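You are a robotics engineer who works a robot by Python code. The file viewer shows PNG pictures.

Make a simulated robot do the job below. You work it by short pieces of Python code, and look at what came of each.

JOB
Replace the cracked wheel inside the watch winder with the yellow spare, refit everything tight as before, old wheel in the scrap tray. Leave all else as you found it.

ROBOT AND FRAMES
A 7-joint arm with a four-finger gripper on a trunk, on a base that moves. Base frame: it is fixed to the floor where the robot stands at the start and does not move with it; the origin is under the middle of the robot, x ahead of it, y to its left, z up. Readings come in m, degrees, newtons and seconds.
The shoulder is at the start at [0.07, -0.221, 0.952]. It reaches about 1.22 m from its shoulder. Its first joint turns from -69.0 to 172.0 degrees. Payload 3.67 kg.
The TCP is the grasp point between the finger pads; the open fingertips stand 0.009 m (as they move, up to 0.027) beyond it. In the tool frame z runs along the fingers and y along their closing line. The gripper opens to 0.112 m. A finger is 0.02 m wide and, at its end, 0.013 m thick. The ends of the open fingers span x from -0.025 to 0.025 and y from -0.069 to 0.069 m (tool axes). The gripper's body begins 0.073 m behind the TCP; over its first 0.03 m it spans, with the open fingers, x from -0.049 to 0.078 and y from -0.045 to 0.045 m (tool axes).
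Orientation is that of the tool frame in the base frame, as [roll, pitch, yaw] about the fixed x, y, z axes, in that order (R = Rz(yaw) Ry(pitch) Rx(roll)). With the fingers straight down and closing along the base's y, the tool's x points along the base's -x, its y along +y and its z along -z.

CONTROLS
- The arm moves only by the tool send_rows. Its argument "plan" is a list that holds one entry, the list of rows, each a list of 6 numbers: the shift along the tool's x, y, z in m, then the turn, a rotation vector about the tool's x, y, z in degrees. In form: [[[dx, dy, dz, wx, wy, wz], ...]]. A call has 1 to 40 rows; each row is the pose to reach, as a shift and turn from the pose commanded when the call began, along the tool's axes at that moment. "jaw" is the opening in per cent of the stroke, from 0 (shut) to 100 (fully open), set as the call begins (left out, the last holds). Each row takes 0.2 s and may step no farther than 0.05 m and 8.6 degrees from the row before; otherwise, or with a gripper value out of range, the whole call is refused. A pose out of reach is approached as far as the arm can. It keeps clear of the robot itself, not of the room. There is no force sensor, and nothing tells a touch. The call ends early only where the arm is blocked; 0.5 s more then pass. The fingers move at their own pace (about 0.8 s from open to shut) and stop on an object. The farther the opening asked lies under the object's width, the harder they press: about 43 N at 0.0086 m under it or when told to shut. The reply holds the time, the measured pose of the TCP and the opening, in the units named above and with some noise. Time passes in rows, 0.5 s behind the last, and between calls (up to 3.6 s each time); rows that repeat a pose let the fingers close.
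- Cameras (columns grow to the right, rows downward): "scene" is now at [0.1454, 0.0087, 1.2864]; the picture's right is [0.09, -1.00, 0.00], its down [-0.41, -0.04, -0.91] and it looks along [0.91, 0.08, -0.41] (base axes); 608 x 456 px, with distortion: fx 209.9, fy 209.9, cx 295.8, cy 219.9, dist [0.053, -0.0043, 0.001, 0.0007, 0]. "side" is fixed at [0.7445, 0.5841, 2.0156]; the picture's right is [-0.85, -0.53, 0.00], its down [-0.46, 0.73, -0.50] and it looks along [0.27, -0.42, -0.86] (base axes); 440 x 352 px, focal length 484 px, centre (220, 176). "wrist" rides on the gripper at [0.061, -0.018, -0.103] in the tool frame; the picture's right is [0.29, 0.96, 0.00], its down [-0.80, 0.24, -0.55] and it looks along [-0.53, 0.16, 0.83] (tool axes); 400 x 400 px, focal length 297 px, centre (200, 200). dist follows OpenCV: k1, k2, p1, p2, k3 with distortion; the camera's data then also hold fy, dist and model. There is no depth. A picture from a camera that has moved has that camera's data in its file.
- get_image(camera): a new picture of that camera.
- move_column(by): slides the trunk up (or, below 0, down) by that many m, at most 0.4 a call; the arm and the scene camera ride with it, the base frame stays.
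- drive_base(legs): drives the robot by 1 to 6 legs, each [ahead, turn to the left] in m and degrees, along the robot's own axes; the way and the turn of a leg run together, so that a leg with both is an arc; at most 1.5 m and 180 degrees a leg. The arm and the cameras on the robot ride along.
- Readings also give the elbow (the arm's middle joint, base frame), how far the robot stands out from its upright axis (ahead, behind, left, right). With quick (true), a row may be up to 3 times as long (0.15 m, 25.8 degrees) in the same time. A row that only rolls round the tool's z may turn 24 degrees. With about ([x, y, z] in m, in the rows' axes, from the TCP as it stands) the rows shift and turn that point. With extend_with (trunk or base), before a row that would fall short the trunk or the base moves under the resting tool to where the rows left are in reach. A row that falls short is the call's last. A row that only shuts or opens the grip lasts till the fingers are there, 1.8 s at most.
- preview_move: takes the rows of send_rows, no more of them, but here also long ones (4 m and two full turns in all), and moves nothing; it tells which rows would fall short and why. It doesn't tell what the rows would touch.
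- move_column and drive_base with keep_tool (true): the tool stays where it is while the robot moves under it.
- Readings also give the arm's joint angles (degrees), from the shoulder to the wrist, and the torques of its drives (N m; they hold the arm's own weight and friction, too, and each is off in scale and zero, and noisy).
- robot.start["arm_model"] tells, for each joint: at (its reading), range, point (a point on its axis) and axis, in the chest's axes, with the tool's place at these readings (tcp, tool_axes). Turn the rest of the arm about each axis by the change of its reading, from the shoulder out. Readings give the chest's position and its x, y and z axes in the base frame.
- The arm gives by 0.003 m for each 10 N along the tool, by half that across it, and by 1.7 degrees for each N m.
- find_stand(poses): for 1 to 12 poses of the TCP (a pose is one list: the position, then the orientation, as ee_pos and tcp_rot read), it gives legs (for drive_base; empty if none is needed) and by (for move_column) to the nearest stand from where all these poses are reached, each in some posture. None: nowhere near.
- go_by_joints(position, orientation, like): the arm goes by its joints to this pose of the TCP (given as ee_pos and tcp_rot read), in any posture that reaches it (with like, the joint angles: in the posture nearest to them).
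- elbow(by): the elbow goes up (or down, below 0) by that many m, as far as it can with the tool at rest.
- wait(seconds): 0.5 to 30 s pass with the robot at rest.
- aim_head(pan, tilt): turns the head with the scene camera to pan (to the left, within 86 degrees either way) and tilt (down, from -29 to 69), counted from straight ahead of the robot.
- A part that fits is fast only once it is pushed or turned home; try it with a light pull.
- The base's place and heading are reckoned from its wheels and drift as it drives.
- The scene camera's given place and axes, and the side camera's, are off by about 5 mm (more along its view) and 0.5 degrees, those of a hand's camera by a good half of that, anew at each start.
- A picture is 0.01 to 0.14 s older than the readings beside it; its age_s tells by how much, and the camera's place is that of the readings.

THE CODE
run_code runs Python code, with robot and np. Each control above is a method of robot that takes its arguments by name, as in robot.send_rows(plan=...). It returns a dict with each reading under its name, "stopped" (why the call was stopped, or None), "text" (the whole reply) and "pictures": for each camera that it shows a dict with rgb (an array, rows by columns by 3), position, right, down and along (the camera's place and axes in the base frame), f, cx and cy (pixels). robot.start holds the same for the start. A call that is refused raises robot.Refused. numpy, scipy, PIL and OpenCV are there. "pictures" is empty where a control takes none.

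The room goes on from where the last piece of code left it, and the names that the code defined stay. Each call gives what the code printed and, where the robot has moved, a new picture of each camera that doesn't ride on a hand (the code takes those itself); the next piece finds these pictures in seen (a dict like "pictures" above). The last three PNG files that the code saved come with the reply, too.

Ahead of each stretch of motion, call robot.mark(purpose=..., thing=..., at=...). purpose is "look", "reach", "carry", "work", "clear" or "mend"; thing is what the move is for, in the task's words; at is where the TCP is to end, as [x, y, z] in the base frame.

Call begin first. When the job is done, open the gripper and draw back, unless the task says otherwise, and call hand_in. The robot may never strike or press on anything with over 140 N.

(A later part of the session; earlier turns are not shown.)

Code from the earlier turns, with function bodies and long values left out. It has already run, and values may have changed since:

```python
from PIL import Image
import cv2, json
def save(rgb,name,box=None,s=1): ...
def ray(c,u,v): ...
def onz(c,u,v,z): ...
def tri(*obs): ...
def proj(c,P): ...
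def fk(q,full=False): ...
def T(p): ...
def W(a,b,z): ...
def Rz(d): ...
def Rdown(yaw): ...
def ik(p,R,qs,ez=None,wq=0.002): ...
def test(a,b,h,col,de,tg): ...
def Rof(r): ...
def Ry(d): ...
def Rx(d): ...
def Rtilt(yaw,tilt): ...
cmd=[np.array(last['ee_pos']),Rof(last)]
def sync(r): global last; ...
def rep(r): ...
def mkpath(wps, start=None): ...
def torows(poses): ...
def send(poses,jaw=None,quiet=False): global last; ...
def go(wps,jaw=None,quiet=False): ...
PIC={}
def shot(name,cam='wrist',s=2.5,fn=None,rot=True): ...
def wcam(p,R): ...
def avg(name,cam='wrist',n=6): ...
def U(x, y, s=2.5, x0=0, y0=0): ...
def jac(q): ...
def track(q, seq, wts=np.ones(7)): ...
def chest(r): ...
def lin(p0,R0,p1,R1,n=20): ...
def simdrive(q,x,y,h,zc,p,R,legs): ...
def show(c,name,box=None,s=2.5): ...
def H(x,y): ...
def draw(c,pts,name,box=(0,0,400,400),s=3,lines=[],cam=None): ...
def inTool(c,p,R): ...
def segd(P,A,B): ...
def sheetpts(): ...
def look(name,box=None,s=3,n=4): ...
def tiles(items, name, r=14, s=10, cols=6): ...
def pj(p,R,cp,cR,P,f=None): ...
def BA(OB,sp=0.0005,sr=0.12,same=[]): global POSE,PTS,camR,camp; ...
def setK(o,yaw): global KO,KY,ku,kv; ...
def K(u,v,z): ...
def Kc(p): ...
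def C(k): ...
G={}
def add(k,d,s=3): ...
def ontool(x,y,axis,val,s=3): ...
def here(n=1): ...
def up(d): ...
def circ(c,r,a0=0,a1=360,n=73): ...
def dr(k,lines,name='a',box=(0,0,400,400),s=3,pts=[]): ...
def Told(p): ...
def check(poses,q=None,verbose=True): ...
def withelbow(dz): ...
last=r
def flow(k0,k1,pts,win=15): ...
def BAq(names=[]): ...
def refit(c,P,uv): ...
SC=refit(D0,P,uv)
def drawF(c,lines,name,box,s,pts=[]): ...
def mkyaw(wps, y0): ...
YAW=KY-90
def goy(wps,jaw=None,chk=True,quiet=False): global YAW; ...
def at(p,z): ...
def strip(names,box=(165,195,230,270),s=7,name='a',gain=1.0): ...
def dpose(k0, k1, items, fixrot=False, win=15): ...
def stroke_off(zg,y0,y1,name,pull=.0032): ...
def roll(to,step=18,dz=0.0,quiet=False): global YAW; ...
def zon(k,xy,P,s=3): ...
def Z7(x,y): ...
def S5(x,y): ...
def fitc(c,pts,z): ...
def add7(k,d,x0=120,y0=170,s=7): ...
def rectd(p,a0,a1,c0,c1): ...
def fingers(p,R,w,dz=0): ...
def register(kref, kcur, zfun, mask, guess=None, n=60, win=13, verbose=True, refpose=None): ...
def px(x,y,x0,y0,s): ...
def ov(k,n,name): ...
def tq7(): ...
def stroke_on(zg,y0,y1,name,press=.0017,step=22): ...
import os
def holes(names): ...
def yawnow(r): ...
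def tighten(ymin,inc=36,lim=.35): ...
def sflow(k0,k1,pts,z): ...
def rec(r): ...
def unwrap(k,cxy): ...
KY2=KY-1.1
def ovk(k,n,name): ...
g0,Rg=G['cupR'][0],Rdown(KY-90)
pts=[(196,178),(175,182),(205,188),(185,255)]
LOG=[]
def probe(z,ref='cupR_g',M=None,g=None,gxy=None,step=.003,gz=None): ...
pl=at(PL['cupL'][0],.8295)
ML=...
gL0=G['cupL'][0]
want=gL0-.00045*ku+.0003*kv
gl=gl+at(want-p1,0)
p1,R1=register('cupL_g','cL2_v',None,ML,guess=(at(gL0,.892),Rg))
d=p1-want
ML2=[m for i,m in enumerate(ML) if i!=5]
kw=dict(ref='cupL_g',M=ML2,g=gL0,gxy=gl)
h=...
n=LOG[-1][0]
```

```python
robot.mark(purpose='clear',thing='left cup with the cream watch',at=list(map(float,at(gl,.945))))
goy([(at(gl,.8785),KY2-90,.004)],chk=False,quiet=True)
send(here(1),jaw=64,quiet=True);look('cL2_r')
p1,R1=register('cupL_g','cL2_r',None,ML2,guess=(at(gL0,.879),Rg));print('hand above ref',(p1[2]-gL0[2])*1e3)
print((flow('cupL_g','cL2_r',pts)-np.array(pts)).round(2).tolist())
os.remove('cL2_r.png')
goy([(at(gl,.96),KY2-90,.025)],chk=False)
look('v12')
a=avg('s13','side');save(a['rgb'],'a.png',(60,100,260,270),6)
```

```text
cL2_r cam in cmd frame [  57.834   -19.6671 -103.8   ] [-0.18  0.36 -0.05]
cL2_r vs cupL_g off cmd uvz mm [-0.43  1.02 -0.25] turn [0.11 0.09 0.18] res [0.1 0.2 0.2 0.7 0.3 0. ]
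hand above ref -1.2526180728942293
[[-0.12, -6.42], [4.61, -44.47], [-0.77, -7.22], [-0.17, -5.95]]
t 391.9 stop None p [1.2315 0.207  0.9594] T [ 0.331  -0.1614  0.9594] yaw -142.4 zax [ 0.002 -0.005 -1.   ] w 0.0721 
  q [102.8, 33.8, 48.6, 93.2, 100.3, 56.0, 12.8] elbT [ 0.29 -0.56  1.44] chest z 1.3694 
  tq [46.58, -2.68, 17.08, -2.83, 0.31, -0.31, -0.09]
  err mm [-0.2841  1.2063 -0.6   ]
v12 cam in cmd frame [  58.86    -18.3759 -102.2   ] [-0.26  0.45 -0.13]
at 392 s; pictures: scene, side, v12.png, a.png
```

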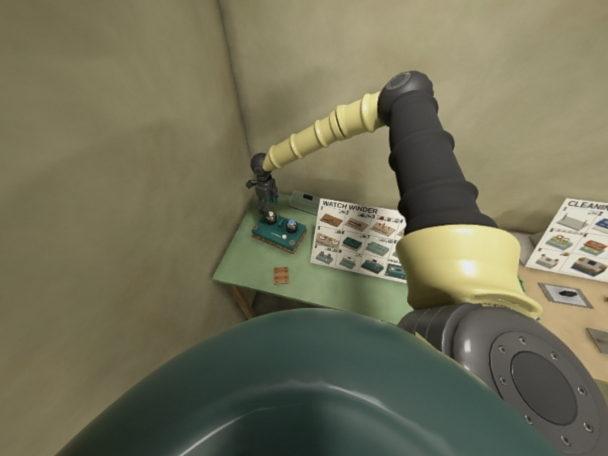

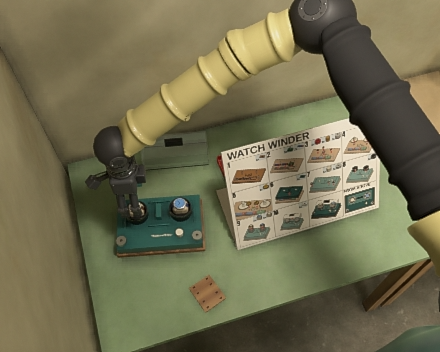

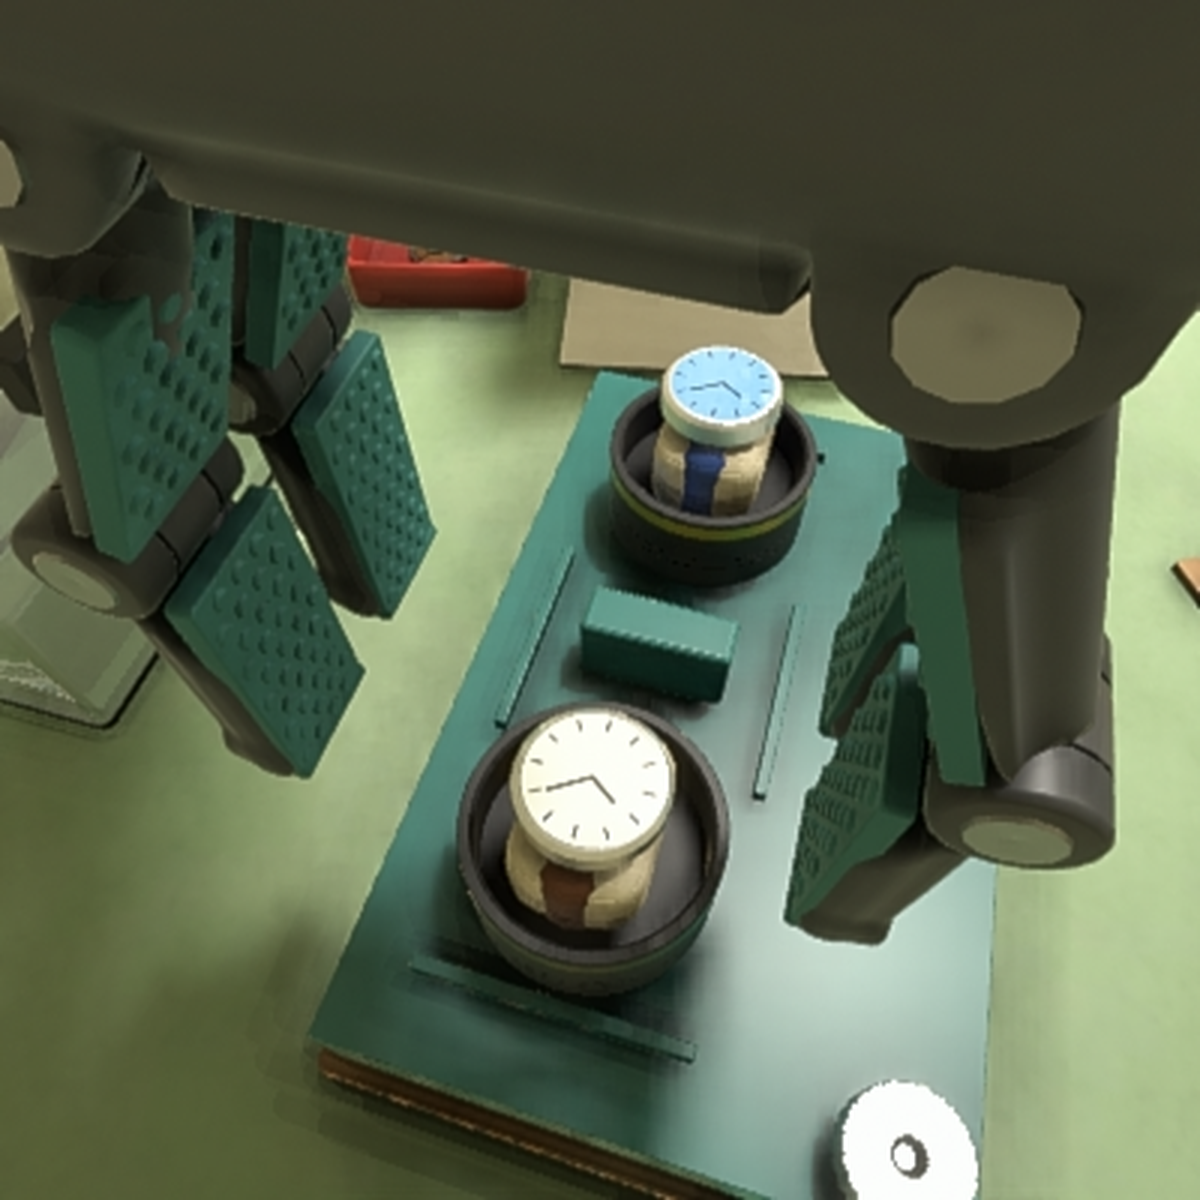

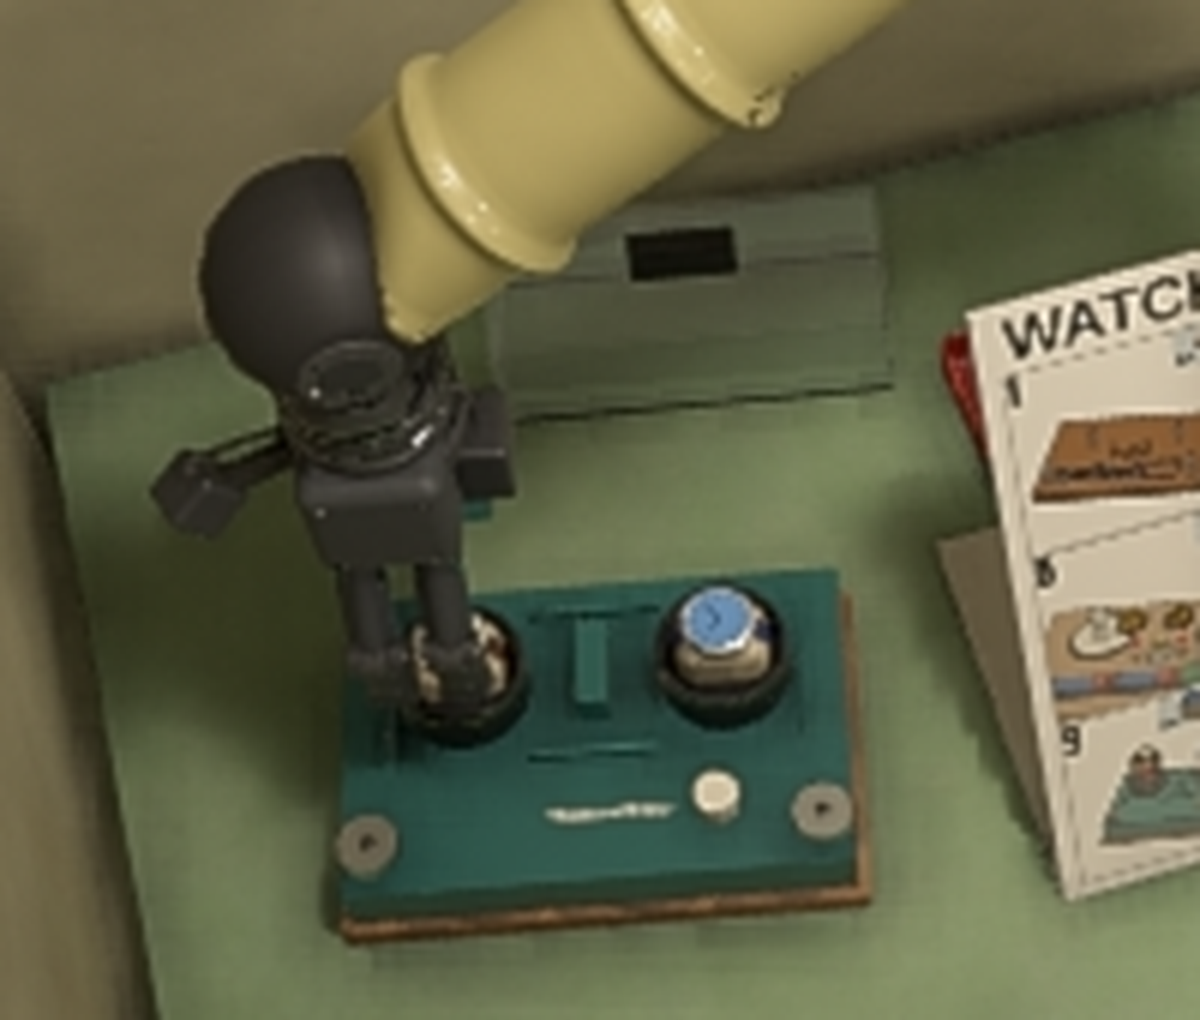

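```python
c=C('cov2_h');cs=[onz(c,*U(x,y,3),.7997) for x,y in [(617,450),(667,316),(1142,404),(1152,565)]]
for q in cs: print('lid corner',T(q).round(4),Kc(q).round(4))
print('centre',T(np.mean(cs,0)))
for x,y in [(365,287),(545,298),(900,330)]: print('table back',T(onz(c,*U(x,y,3),.7995)).round(3))
f=lambda x,y:(60+(x+.5)/6-.5,100+(y+.5)/6-.5)
for x,y,z in [(627,233,.886),(734,226,.886),(891,385,.7995),(520,421,.7995),(47,385,.7995),(1190,92,.7995),(630,281,.868),(738,274,.868)]: print('side',T(onz(SC,*f(x,y),z)).round(4))
print('v12 corner',T(onz(C('v12'),*U(112,730,3),.7997)))
# watch heights: two views each
for nm,k1,a1,k2,a2 in [('left','v12',(594,777),'cL2_r',None),('right','v12',(724,382),'cR2_r',None)]: pass
strip(['cupL_0','cL2_r'],(40,100,400,400),2,'a')
strip(['v4','lid_g','lid_r'],(0,100,400,400),1,'b');Image.open('b.png').resize((1800,450),Image.BICUBIC).save('b.png')
```

```text
lid corner [ 0.4946 -0.2107  0.7997] [0.1695 0.0405 0.7997]
lid corner [ 0.5754 -0.226   0.7997] [0.2517 0.0416 0.7997]
lid corner [ 0.5388 -0.4175  0.7997] [ 0.2542 -0.1533  0.7997]
lid corner [ 0.4572 -0.401   0.7997] [ 0.171  -0.1535  0.7997]
centre [ 0.5165 -0.3138  0.7997]
table back [ 0.583 -0.091  0.8  ]
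table back [ 0.583 -0.172  0.8  ]
table back [ 0.576 -0.326  0.8  ]
side [ 0.526 -0.29   0.886]
side [ 0.5145 -0.3396  0.886 ]
side [ 0.4587 -0.3987  0.7995]
side [ 0.4939 -0.2185  0.7995]
side [0.5854 0.0006 0.7995]
side [ 0.5852 -0.6014  0.7995]
side [ 0.5112 -0.2859  0.868 ]
side [ 0.4994 -0.3362  0.868 ]
v12 corner [ 0.4921 -0.2118  0.7997]
at 392 s; pictures: a.png, b.png
```

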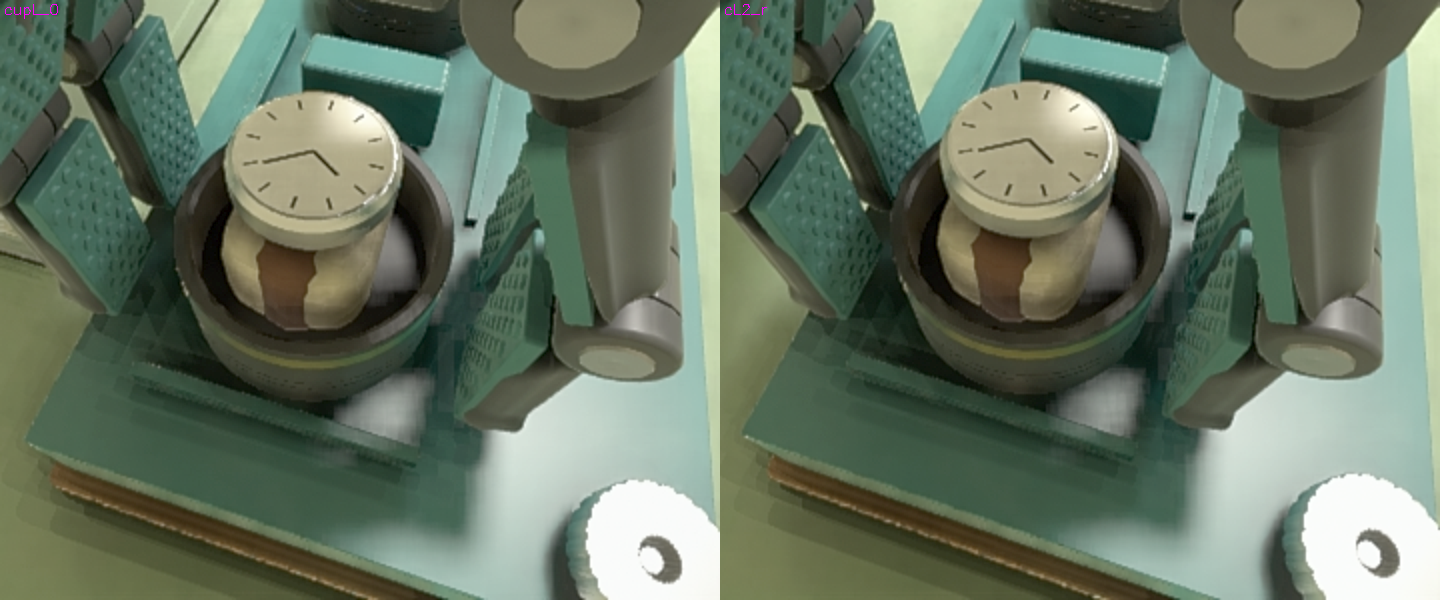

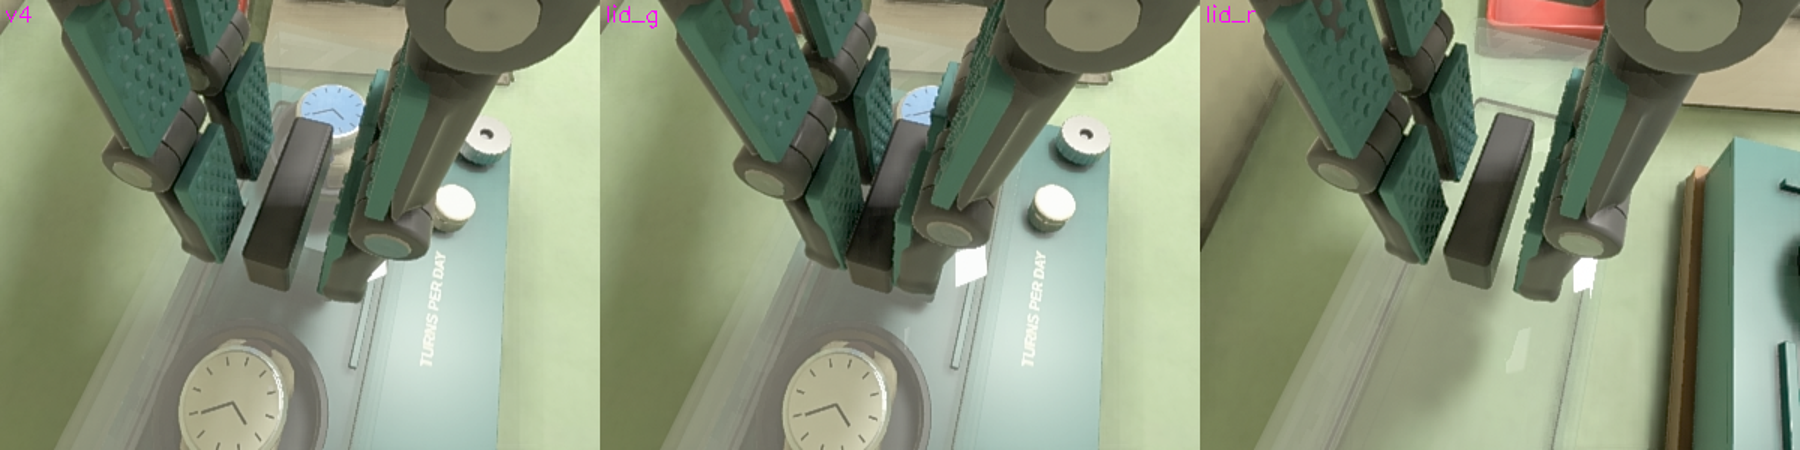

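```python
def sover(k,L,box,s,name):
    im=np.array(Image.fromarray(PIC[k]['rgb']).crop(box).resize(((box[2]-box[0])*s,(box[3]-box[1])*s),Image.BICUBIC))
    im=np.clip(255*(im/255*1.3)**.75,0,255).astype(np.uint8)
    for P in L:
        q=(proj(SC,np.array(P))-box[:2]+.5)*s-.5
        cv2.polylines(im,[(q*16).round().astype(np.int32)],False,(255,0,255),1,cv2.LINE_AA,4)
    Image.fromarray(im).save(name+'.png')
p,R=cmd;L=[]
for dz in (.073,.103,.14):
    L.append(p+np.array([[.049,.045,-dz],[-.049,.045,-dz],[-.049,-.045,-dz],[.049,-.045,-dz],[.049,.045,-dz]])@R.T)
sover('s13',L,(75,115,175,235),9,'a')
pl_=W(.5155,-.3138,.899)
wps=[(at(pl_,.96),KY-90+.5,.035,.03),(at(pl_,.93),KY-90+.5,.015)]
ps=mkyaw(wps+[(pl_,KY-90+.5,.01)],YAW);q=check(ps)
c_,Rb=chest(last);pts_=c_+fk(q,True)[2]@Rb.T
print([T(x).round(3).tolist() for x in pts_])
print(robot.preview_move(plan=[torows([ps[-1]])])['text'])
```

```text
rows 13 q end [ 96.  44.  49.  76. 105.  55. -16.] margin [ 67.  58.  98.  51.  59.  56. 156.] sheet clear upper/fore/hand [0.188 0.151 0.128] elbow z min 1.39
[[-0.269, -0.556, 1.369], [-0.217, -0.623, 1.369], [-0.063, -0.641, 1.381], [0.303, -0.655, 1.385], [0.394, -0.553, 1.306], [0.516, -0.314, 1.121], [0.515, -0.314, 1.066]]
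every row is in reach
at 392 s; pictures: scene, side, a.png
```

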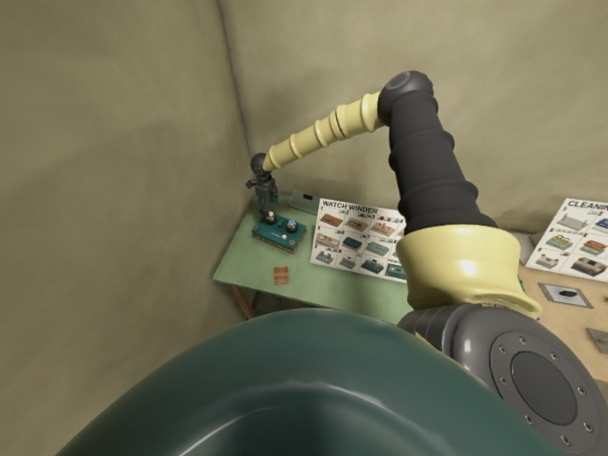

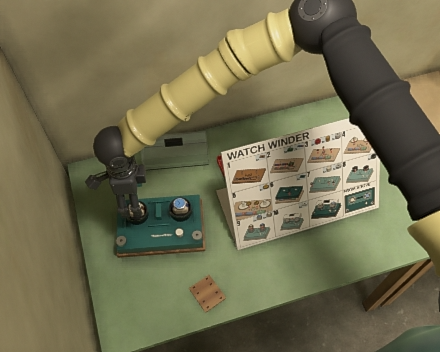

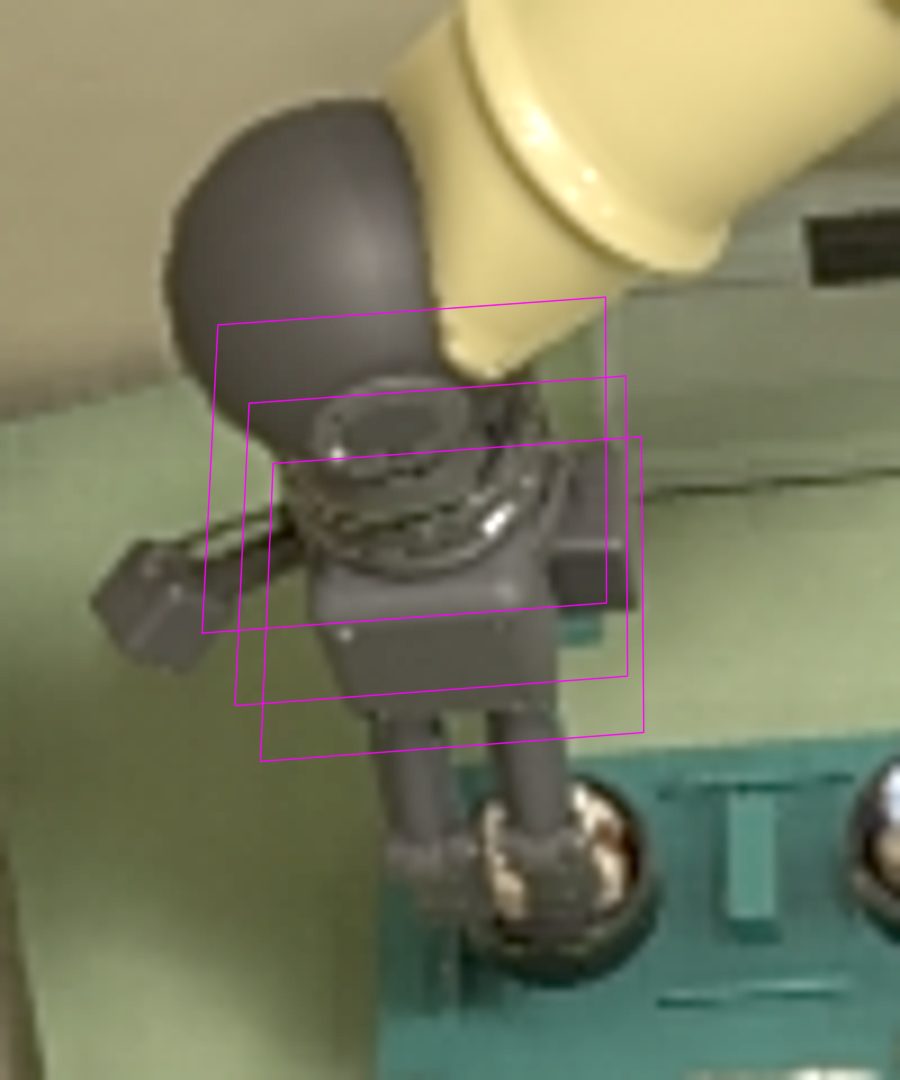

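```python
robot.mark(purpose='reach',thing='clear lid',at=list(map(float,pl_)))
goy(wps,jaw=27)
look('lid2_h')
```

```text
rows 10 q end [ 99.  45.  49.  78. 105.  57. -15.] margin [ 67.  58.  98.  51.  59.  56. 157.] sheet clear upper/fore/hand [0.209 0.158 0.128] elbow z min 1.40
t 394.2 stop None p [ 1.2748 -0.0298  0.9292] T [ 0.516  -0.3155  0.9292] yaw -140.9 zax [-0.002  0.003 -1.   ] w 0.0301 
  q [98.1, 45.6, 49.3, 77.7, 105.1, 57.6, -15.7] elbT [ 0.3  -0.66  1.4 ] chest z 1.3681 
  tq [45.9, -2.18, 16.19, -3.64, 0.22, -0.51, 0.0]
  err mm [-0.6733 -1.59   -0.8   ]
lid2_h cam in cmd frame [  58.5799  -16.7116 -102.5   ] [ 0.31  0.49 -0.11]
at 394 s; pictures: scene, side, lid2_h.png
```

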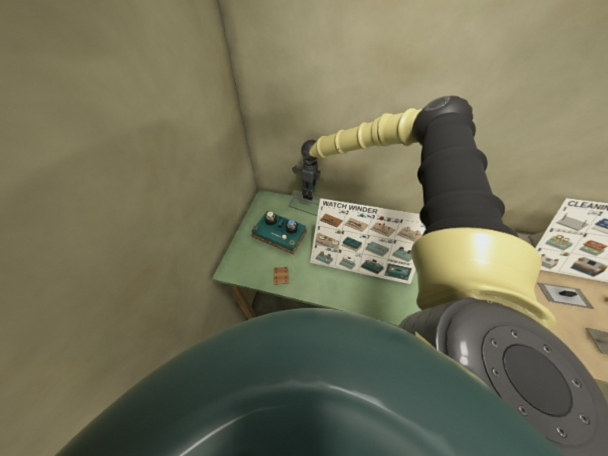

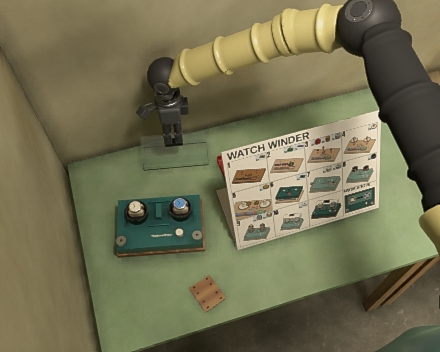

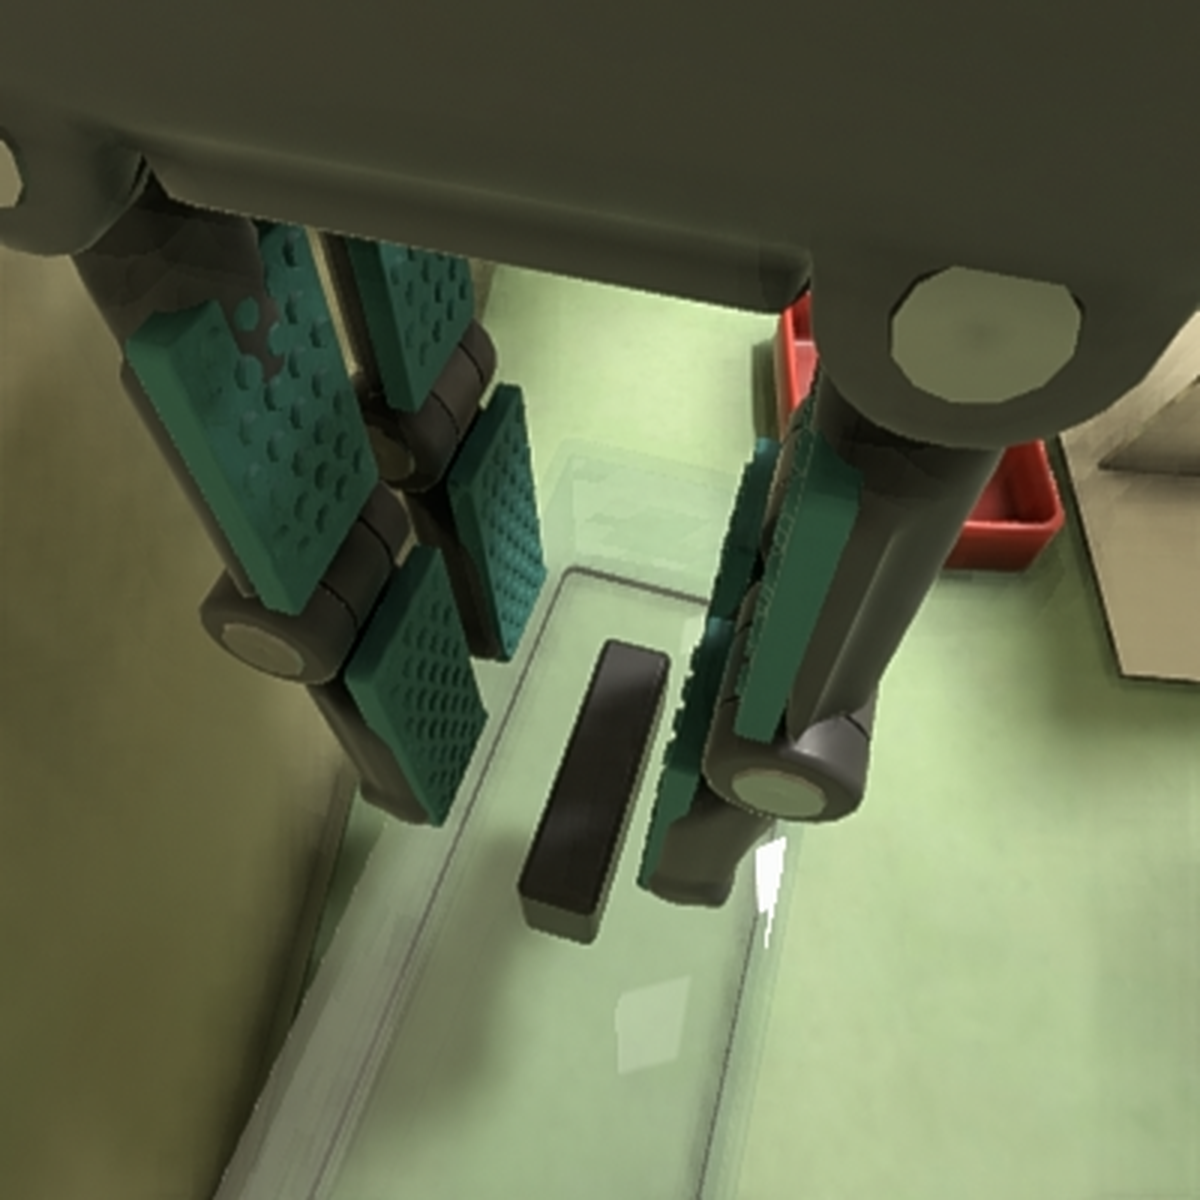

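```python
c=C('lid2_h');hs=np.array([onz(c,*U(x,y,3),.8862) for x,y in [(607,638),(671,654),(597,914),(516,890)]])
ctr=hs.mean(0);ax=(hs[0]+hs[1]-hs[2]-hs[3])/2;yawh=np.degrees(np.arctan2(ax[1],ax[0]))
print(T(ctr),np.linalg.norm(ax),yawh,KY-90,(cmd[1].T@(ctr-cmd[0]))*1e3)
# same measure in the first picture of the grasp
c0=C('v4');pl_=at(ctr,.8992)
goy([(pl_,yawh,.012)],chk=False)
look('lid2_0')
strip(['v4','lid_r','lid2_0'],(120,140,280,320),4,'lid2_0')
```

```text
[ 0.5129 -0.3125  0.8862] 0.050751832533438235 -140.9880757685758 -141.40647477840622 [ 0.7414 -2.7942 43.8   ]
t 395.2 stop None p [ 1.2747 -0.0263  0.8985] T [ 0.5137 -0.3128  0.8985] yaw -140.9 zax [-0.002  0.003 -1.   ] w 0.0301 
  q [95.6, 44.5, 49.2, 76.2, 105.0, 55.6, -15.7] elbT [ 0.3  -0.66  1.39] chest z 1.3681 
  tq [47.03, -0.76, 14.96, -3.77, 0.17, -0.41, -0.05]
  err mm [ 0.4133 -0.7261 -0.7   ]
lid2_0 cam in cmd frame [  59.415   -17.0823 -102.9   ] [ 0.31  0.51 -0.35]
at 395 s; pictures: scene, side, lid2_0.png
```

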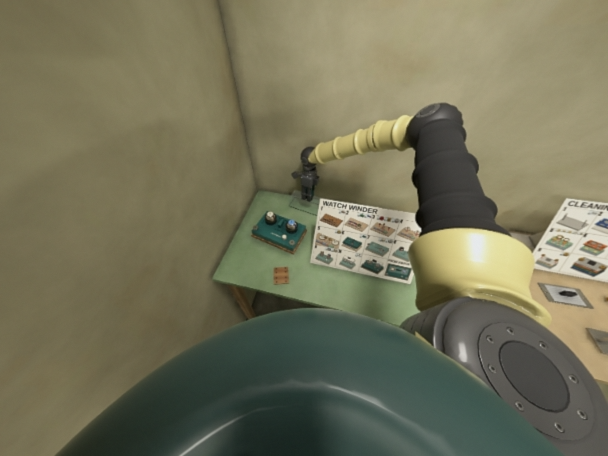

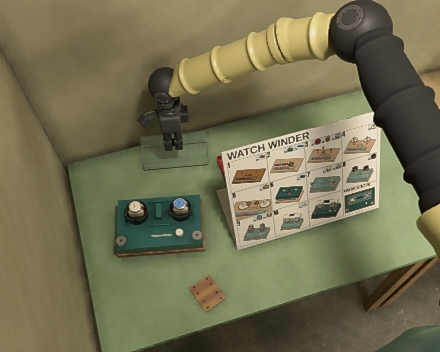

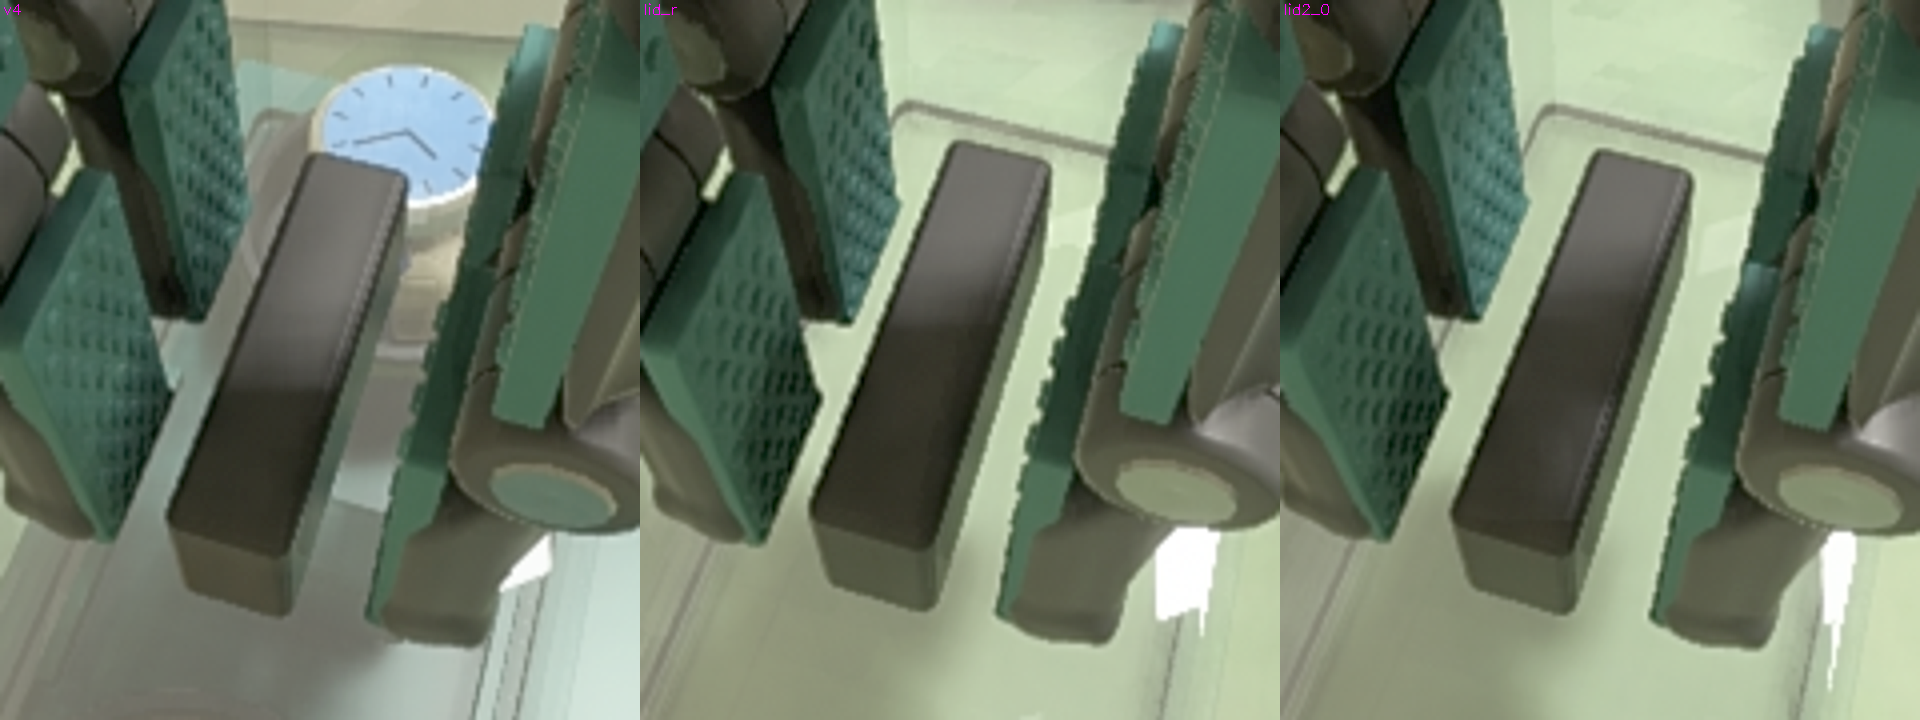

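```python
send(here(1),jaw=4);look('lid2_g');os.remove('lid2_g.png')
gd=K(-.0014,-.0024,.948)
robot.mark(purpose='carry',thing='clear lid',at=list(map(float,gd)))
goy([(at(pl_-.004*ku,1.03),yawh,.03,.04),(at(gd,1.03),KY2-90,.035,.015),(at(gd,1.012),KY2-90,.015)])
look('lid2_u')
show(PIC['lid_g'],'a',None,3)
```

```text
t 396.2 stop None p [ 1.2733 -0.0257  0.8994] T [ 0.5122 -0.3133  0.8994] yaw -140.9 zax [-0.001  0.004 -1.   ] w 0.0139 
  q [95.7, 44.7, 49.1, 76.4, 104.9, 55.6, -15.6] elbT [ 0.3  -0.66  1.39] chest z 1.3681 
  tq [45.0, -0.96, 15.48, -3.57, 0.19, -0.43, -0.1]
  err mm [-0.9867 -0.1261  0.2   ]
lid2_g cam in cmd frame [  58.1717  -18.0895 -103.5   ] [ 0.3   0.53 -0.28]
rows 13 q end [109.  41.  48. 102.  99.  59.  14.] margin [ 60.  64.  98.  42.  59.  51. 157.] sheet clear upper/fore/hand [0.196 0.156 0.097] elbow z min 1.39
t 399.0 stop None p [1.1847 0.1702 1.0117] T [ 0.3187 -0.2197  1.0117] yaw -142.6 zax [-0.002 -0.004 -1.   ] w 0.0139 
  q [108.6, 41.0, 48.3, 102.4, 98.9, 59.3, 14.3] elbT [ 0.29 -0.63  1.48] chest z 1.3685 
  tq [44.79, -4.34, 19.16, -2.23, 0.23, -0.49, 0.15]
  err mm [-0.7174 -0.9749 -0.3   ]
lid2_u cam in cmd frame [  59.0461  -18.509  -102.8   ] [ 0.08  0.29 -0.03]
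at 399 s; pictures: scene, side, lid2_u.png, a.png
```

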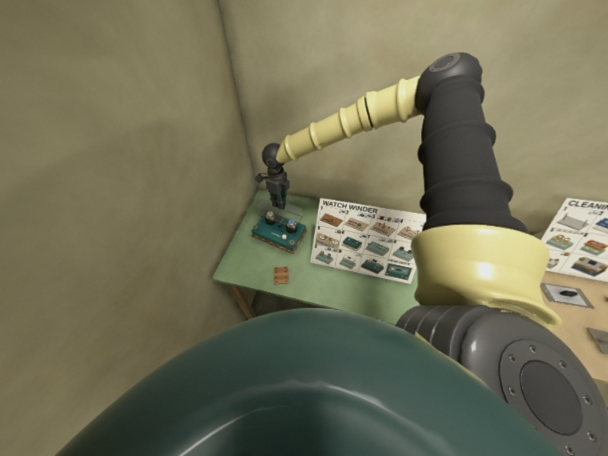

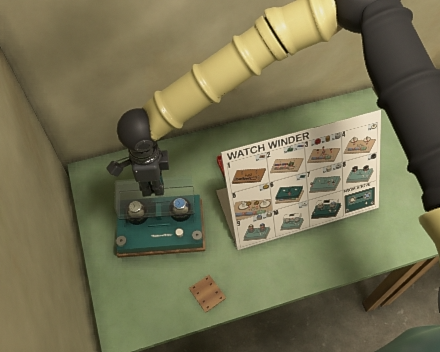

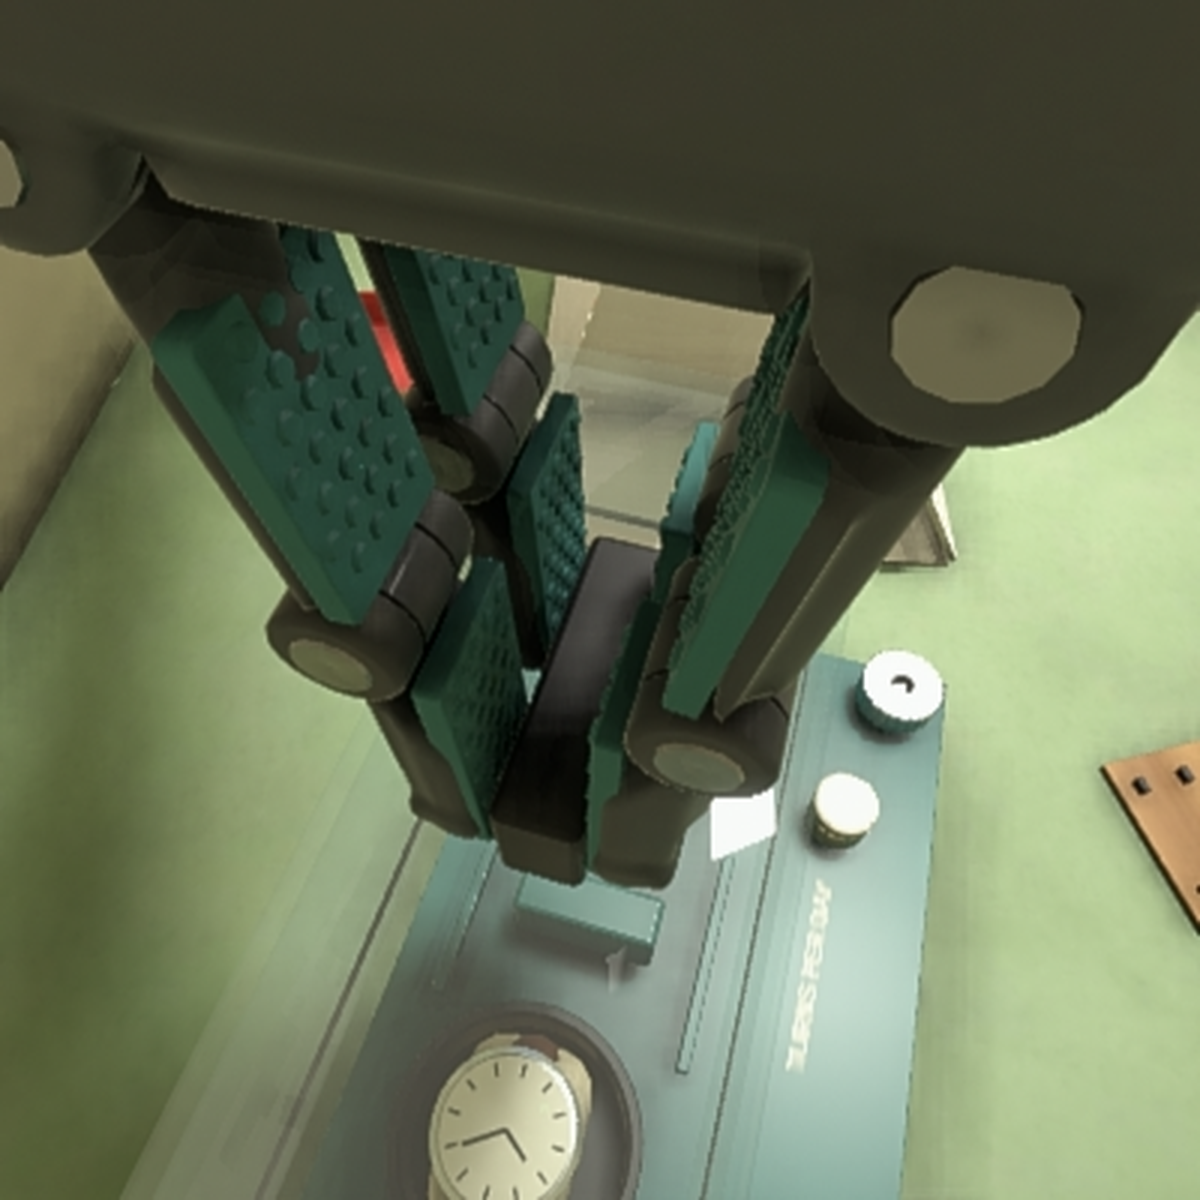

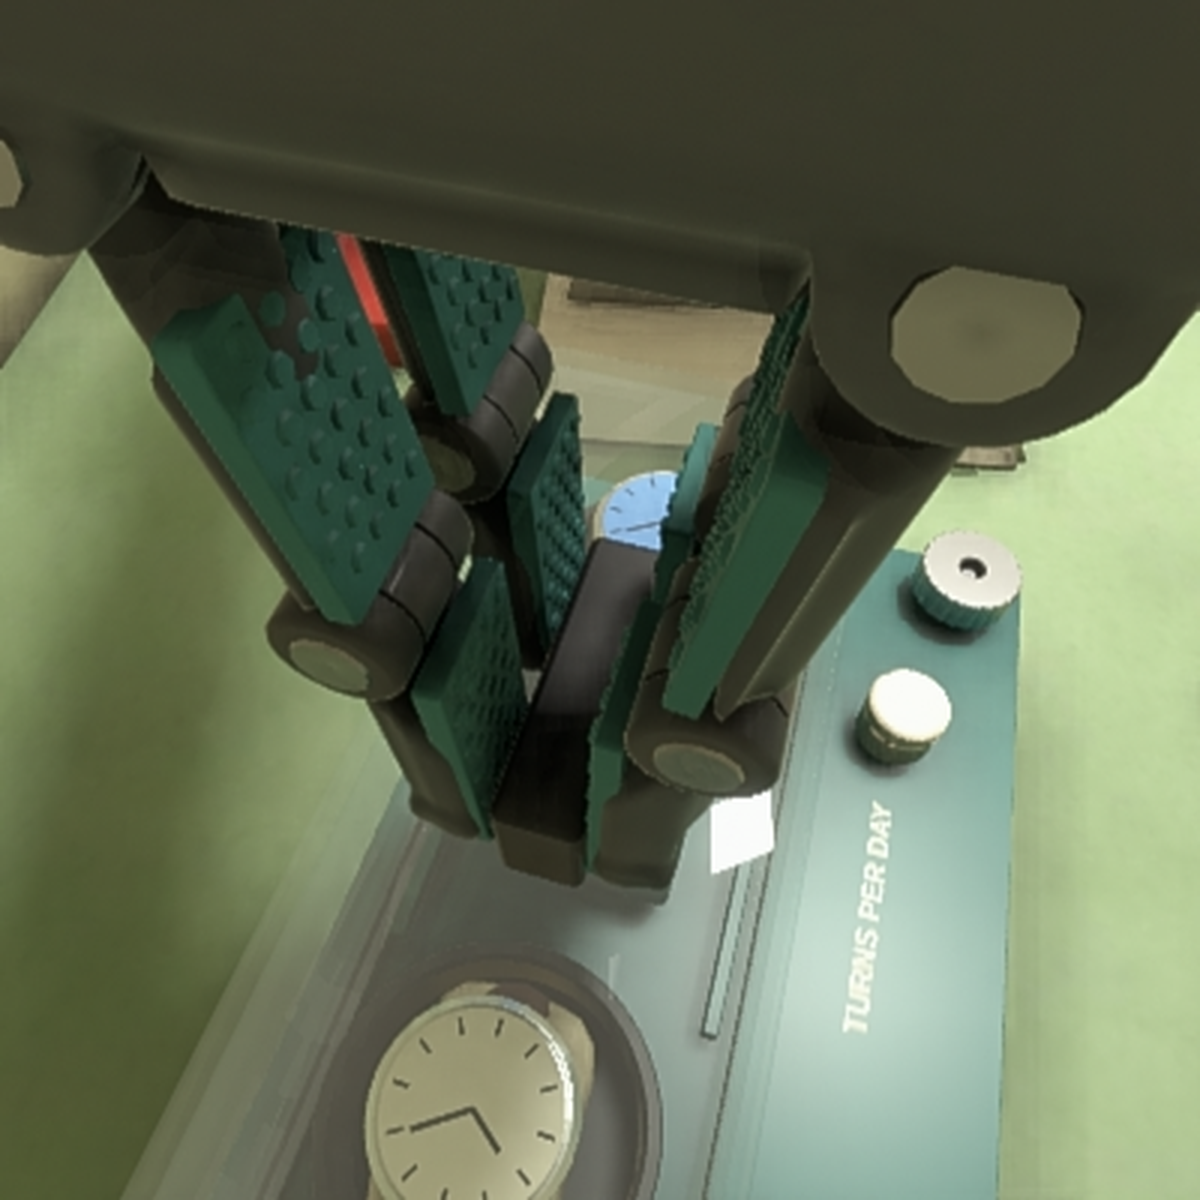

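```python
MD=[(880,815,.848),(873,870,.848),(866,935,.848),(856,1015,.848),(708,1033,.851),(971,569,.8628),(910,705,.863)]
gD0=G['lid'][0]
p1,R1=register('lid_g','lid2_u',None,MD,guess=(at(gD0,1.012),Rg))
d=at(gD0-p1,0)
if np.linalg.norm(d)<.003:
    gd=gd+.6*d
    goy([(at(gd,.957),KY2-90,.015)],chk=False);look('lid2_v')
    p1,R1=register('lid_g','lid2_v',None,MD,guess=(at(gD0,.957),Rg))
    p1,R1=register('lid_g','lid2_v',None,MD[:5],guess=(at(gD0,.957),Rg))
    strip(['lid_g','lid2_v'],(100,150,360,400),3,'lid2_v')
```

```text
lid2_u vs lid_g off cmd uvz mm [-0.54 -0.14 -1.27] turn [ 0.09 -0.01  0.17] res [0.3 0.2 0.5 0.2 0.2 0.2 0.2]
t 400.4 stop None p [1.1839 0.1709 0.9559] T [ 0.3176 -0.2196  0.9559] yaw -142.6 zax [-0.002 -0.004 -1.   ] w 0.0139 
  q [104.5, 39.5, 46.9, 100.4, 96.4, 55.4, 15.2] elbT [ 0.3  -0.61  1.45] chest z 1.3685 
  tq [44.68, -4.02, 17.7, -1.28, 0.17, -0.35, 0.05]
  err mm [-1.787  -0.0766 -1.1   ]
lid2_v cam in cmd frame [  58.0008  -19.5607 -103.3   ] [-0.04  0.29  0.05]
lid2_v vs lid_g off cmd uvz mm [-0.82  0.2  -1.08] turn [ 0.11 -0.01  0.15] res [0.1 0.2 0.2 0.  0.1 0.1 0.4]
lid2_v vs lid_g off cmd uvz mm [-0.94  0.24 -0.71] turn [ 0.02 -0.01  0.02] res [0.1 0.1 0.1 0.  0. ]
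at 400 s; pictures: scene, side, lid2_v.png
```

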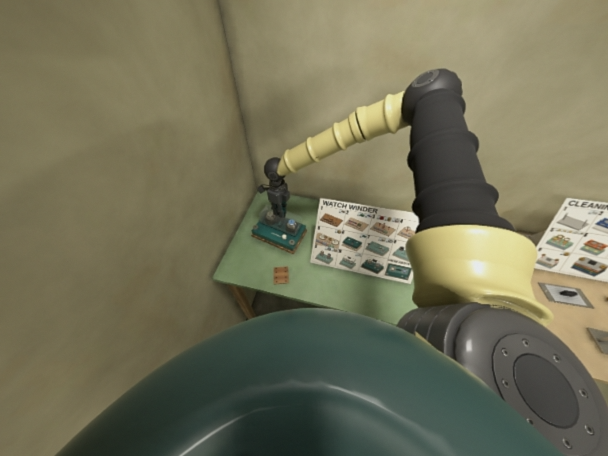

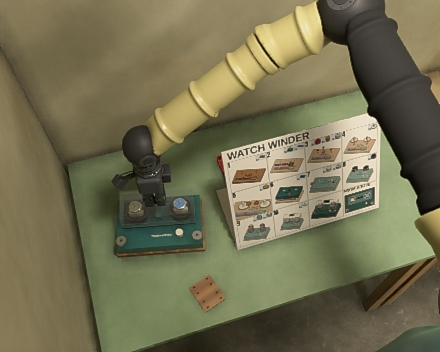

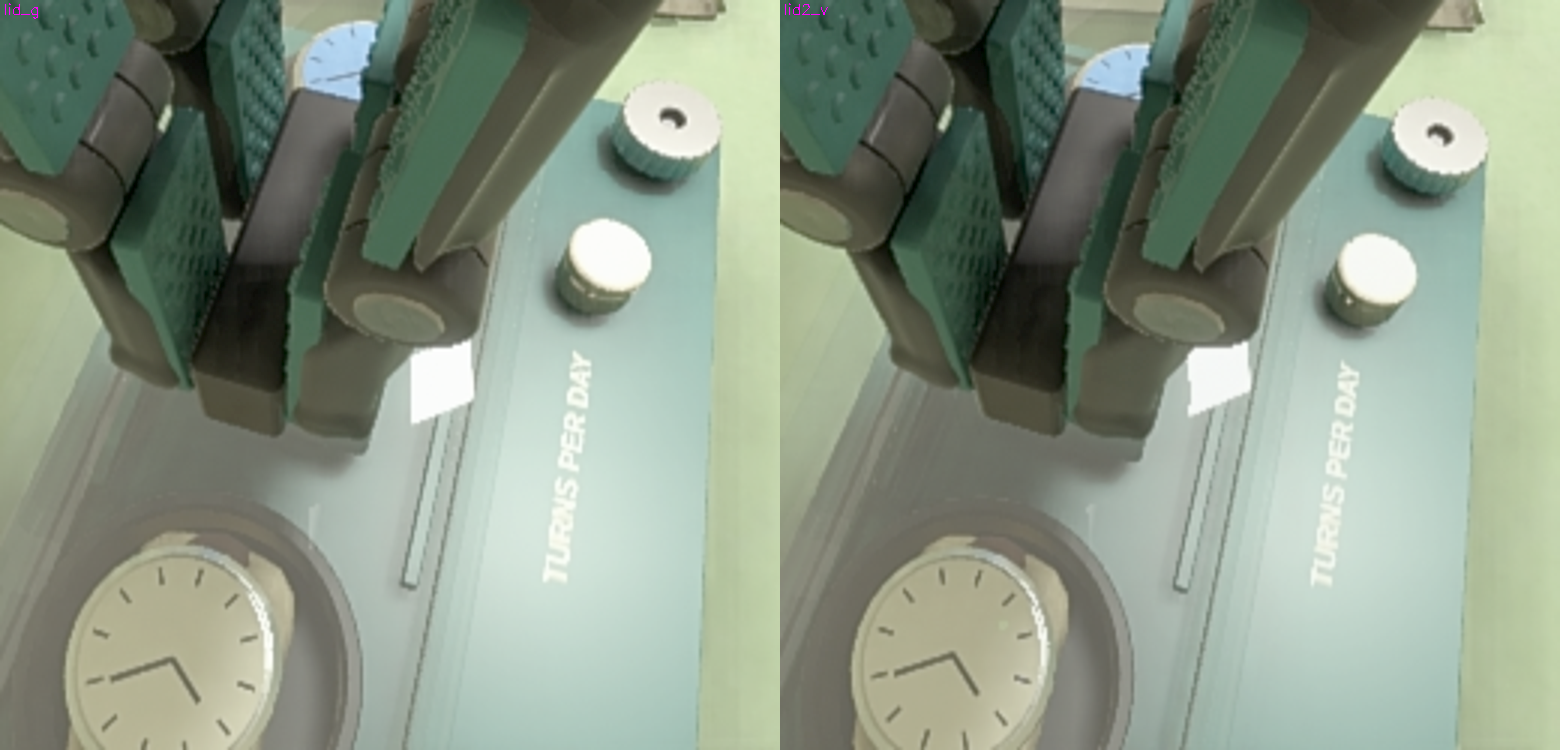

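```python
gd=gd+.0009*ku-.0002*kv
goy([(at(gd,.954),KY2-90,.003),(at(gd,.9455),KY2-90,.003)],chk=False);look('lid2_s')
p1,R1=register('lid_g','lid2_s',None,MD[:5],guess=(gD0,Rg))
p1,R1=register('lid_g','lid2_s',None,MD,guess=(gD0,Rg))
q=[(157,369),(166,382),(140,376),(207,172),(168,275),(180,292),(288,282),(324,190),(303,235),(236,344)]
print((flow('lid_g','lid2_s',q)-np.array(q)).round(2).tolist())
strip(['lid_g','lid2_s'],(100,150,360,400),3,'lid2_s')
```

```text
t 401.6 stop None p [1.1849 0.1699 0.9484] T [ 0.319  -0.2198  0.9484] yaw -142.6 zax [-0.003  0.004 -1.   ] w 0.0139 
  q [103.7, 39.5, 46.9, 99.8, 96.3, 54.8, 14.8] elbT [ 0.3  -0.62  1.44] chest z 1.3684 
  tq [41.39, -2.74, 14.29, -2.1, -0.35, -0.5, 0.06]
  err mm [-1.1921 -0.2485  2.9   ]
lid2_s cam in cmd frame [  58.278   -18.1232 -106.9   ] [0.15 0.5  0.07]
lid2_s vs lid_g off cmd uvz mm [0.33 0.47 0.63] turn [ 0.03 -0.01  0.01] res [0.2 0.1 0.1 0.1 0.1]
lid2_s vs lid_g off cmd uvz mm [0.43 0.45 0.48] turn [ 0.12 -0.05  0.16] res [0.  0.2 0.2 0.1 0.2 0.3 0.1]
[[1.52, -2.23], [1.39, -2.5], [1.65, -2.25], [1.32, 0.06], [-0.09, 0.22], [0.22, -0.0], [0.32, -0.32], [0.88, 0.07], [0.71, 0.02], [0.51, -0.61]]
at 402 s; pictures: scene, side, lid2_s.png
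```

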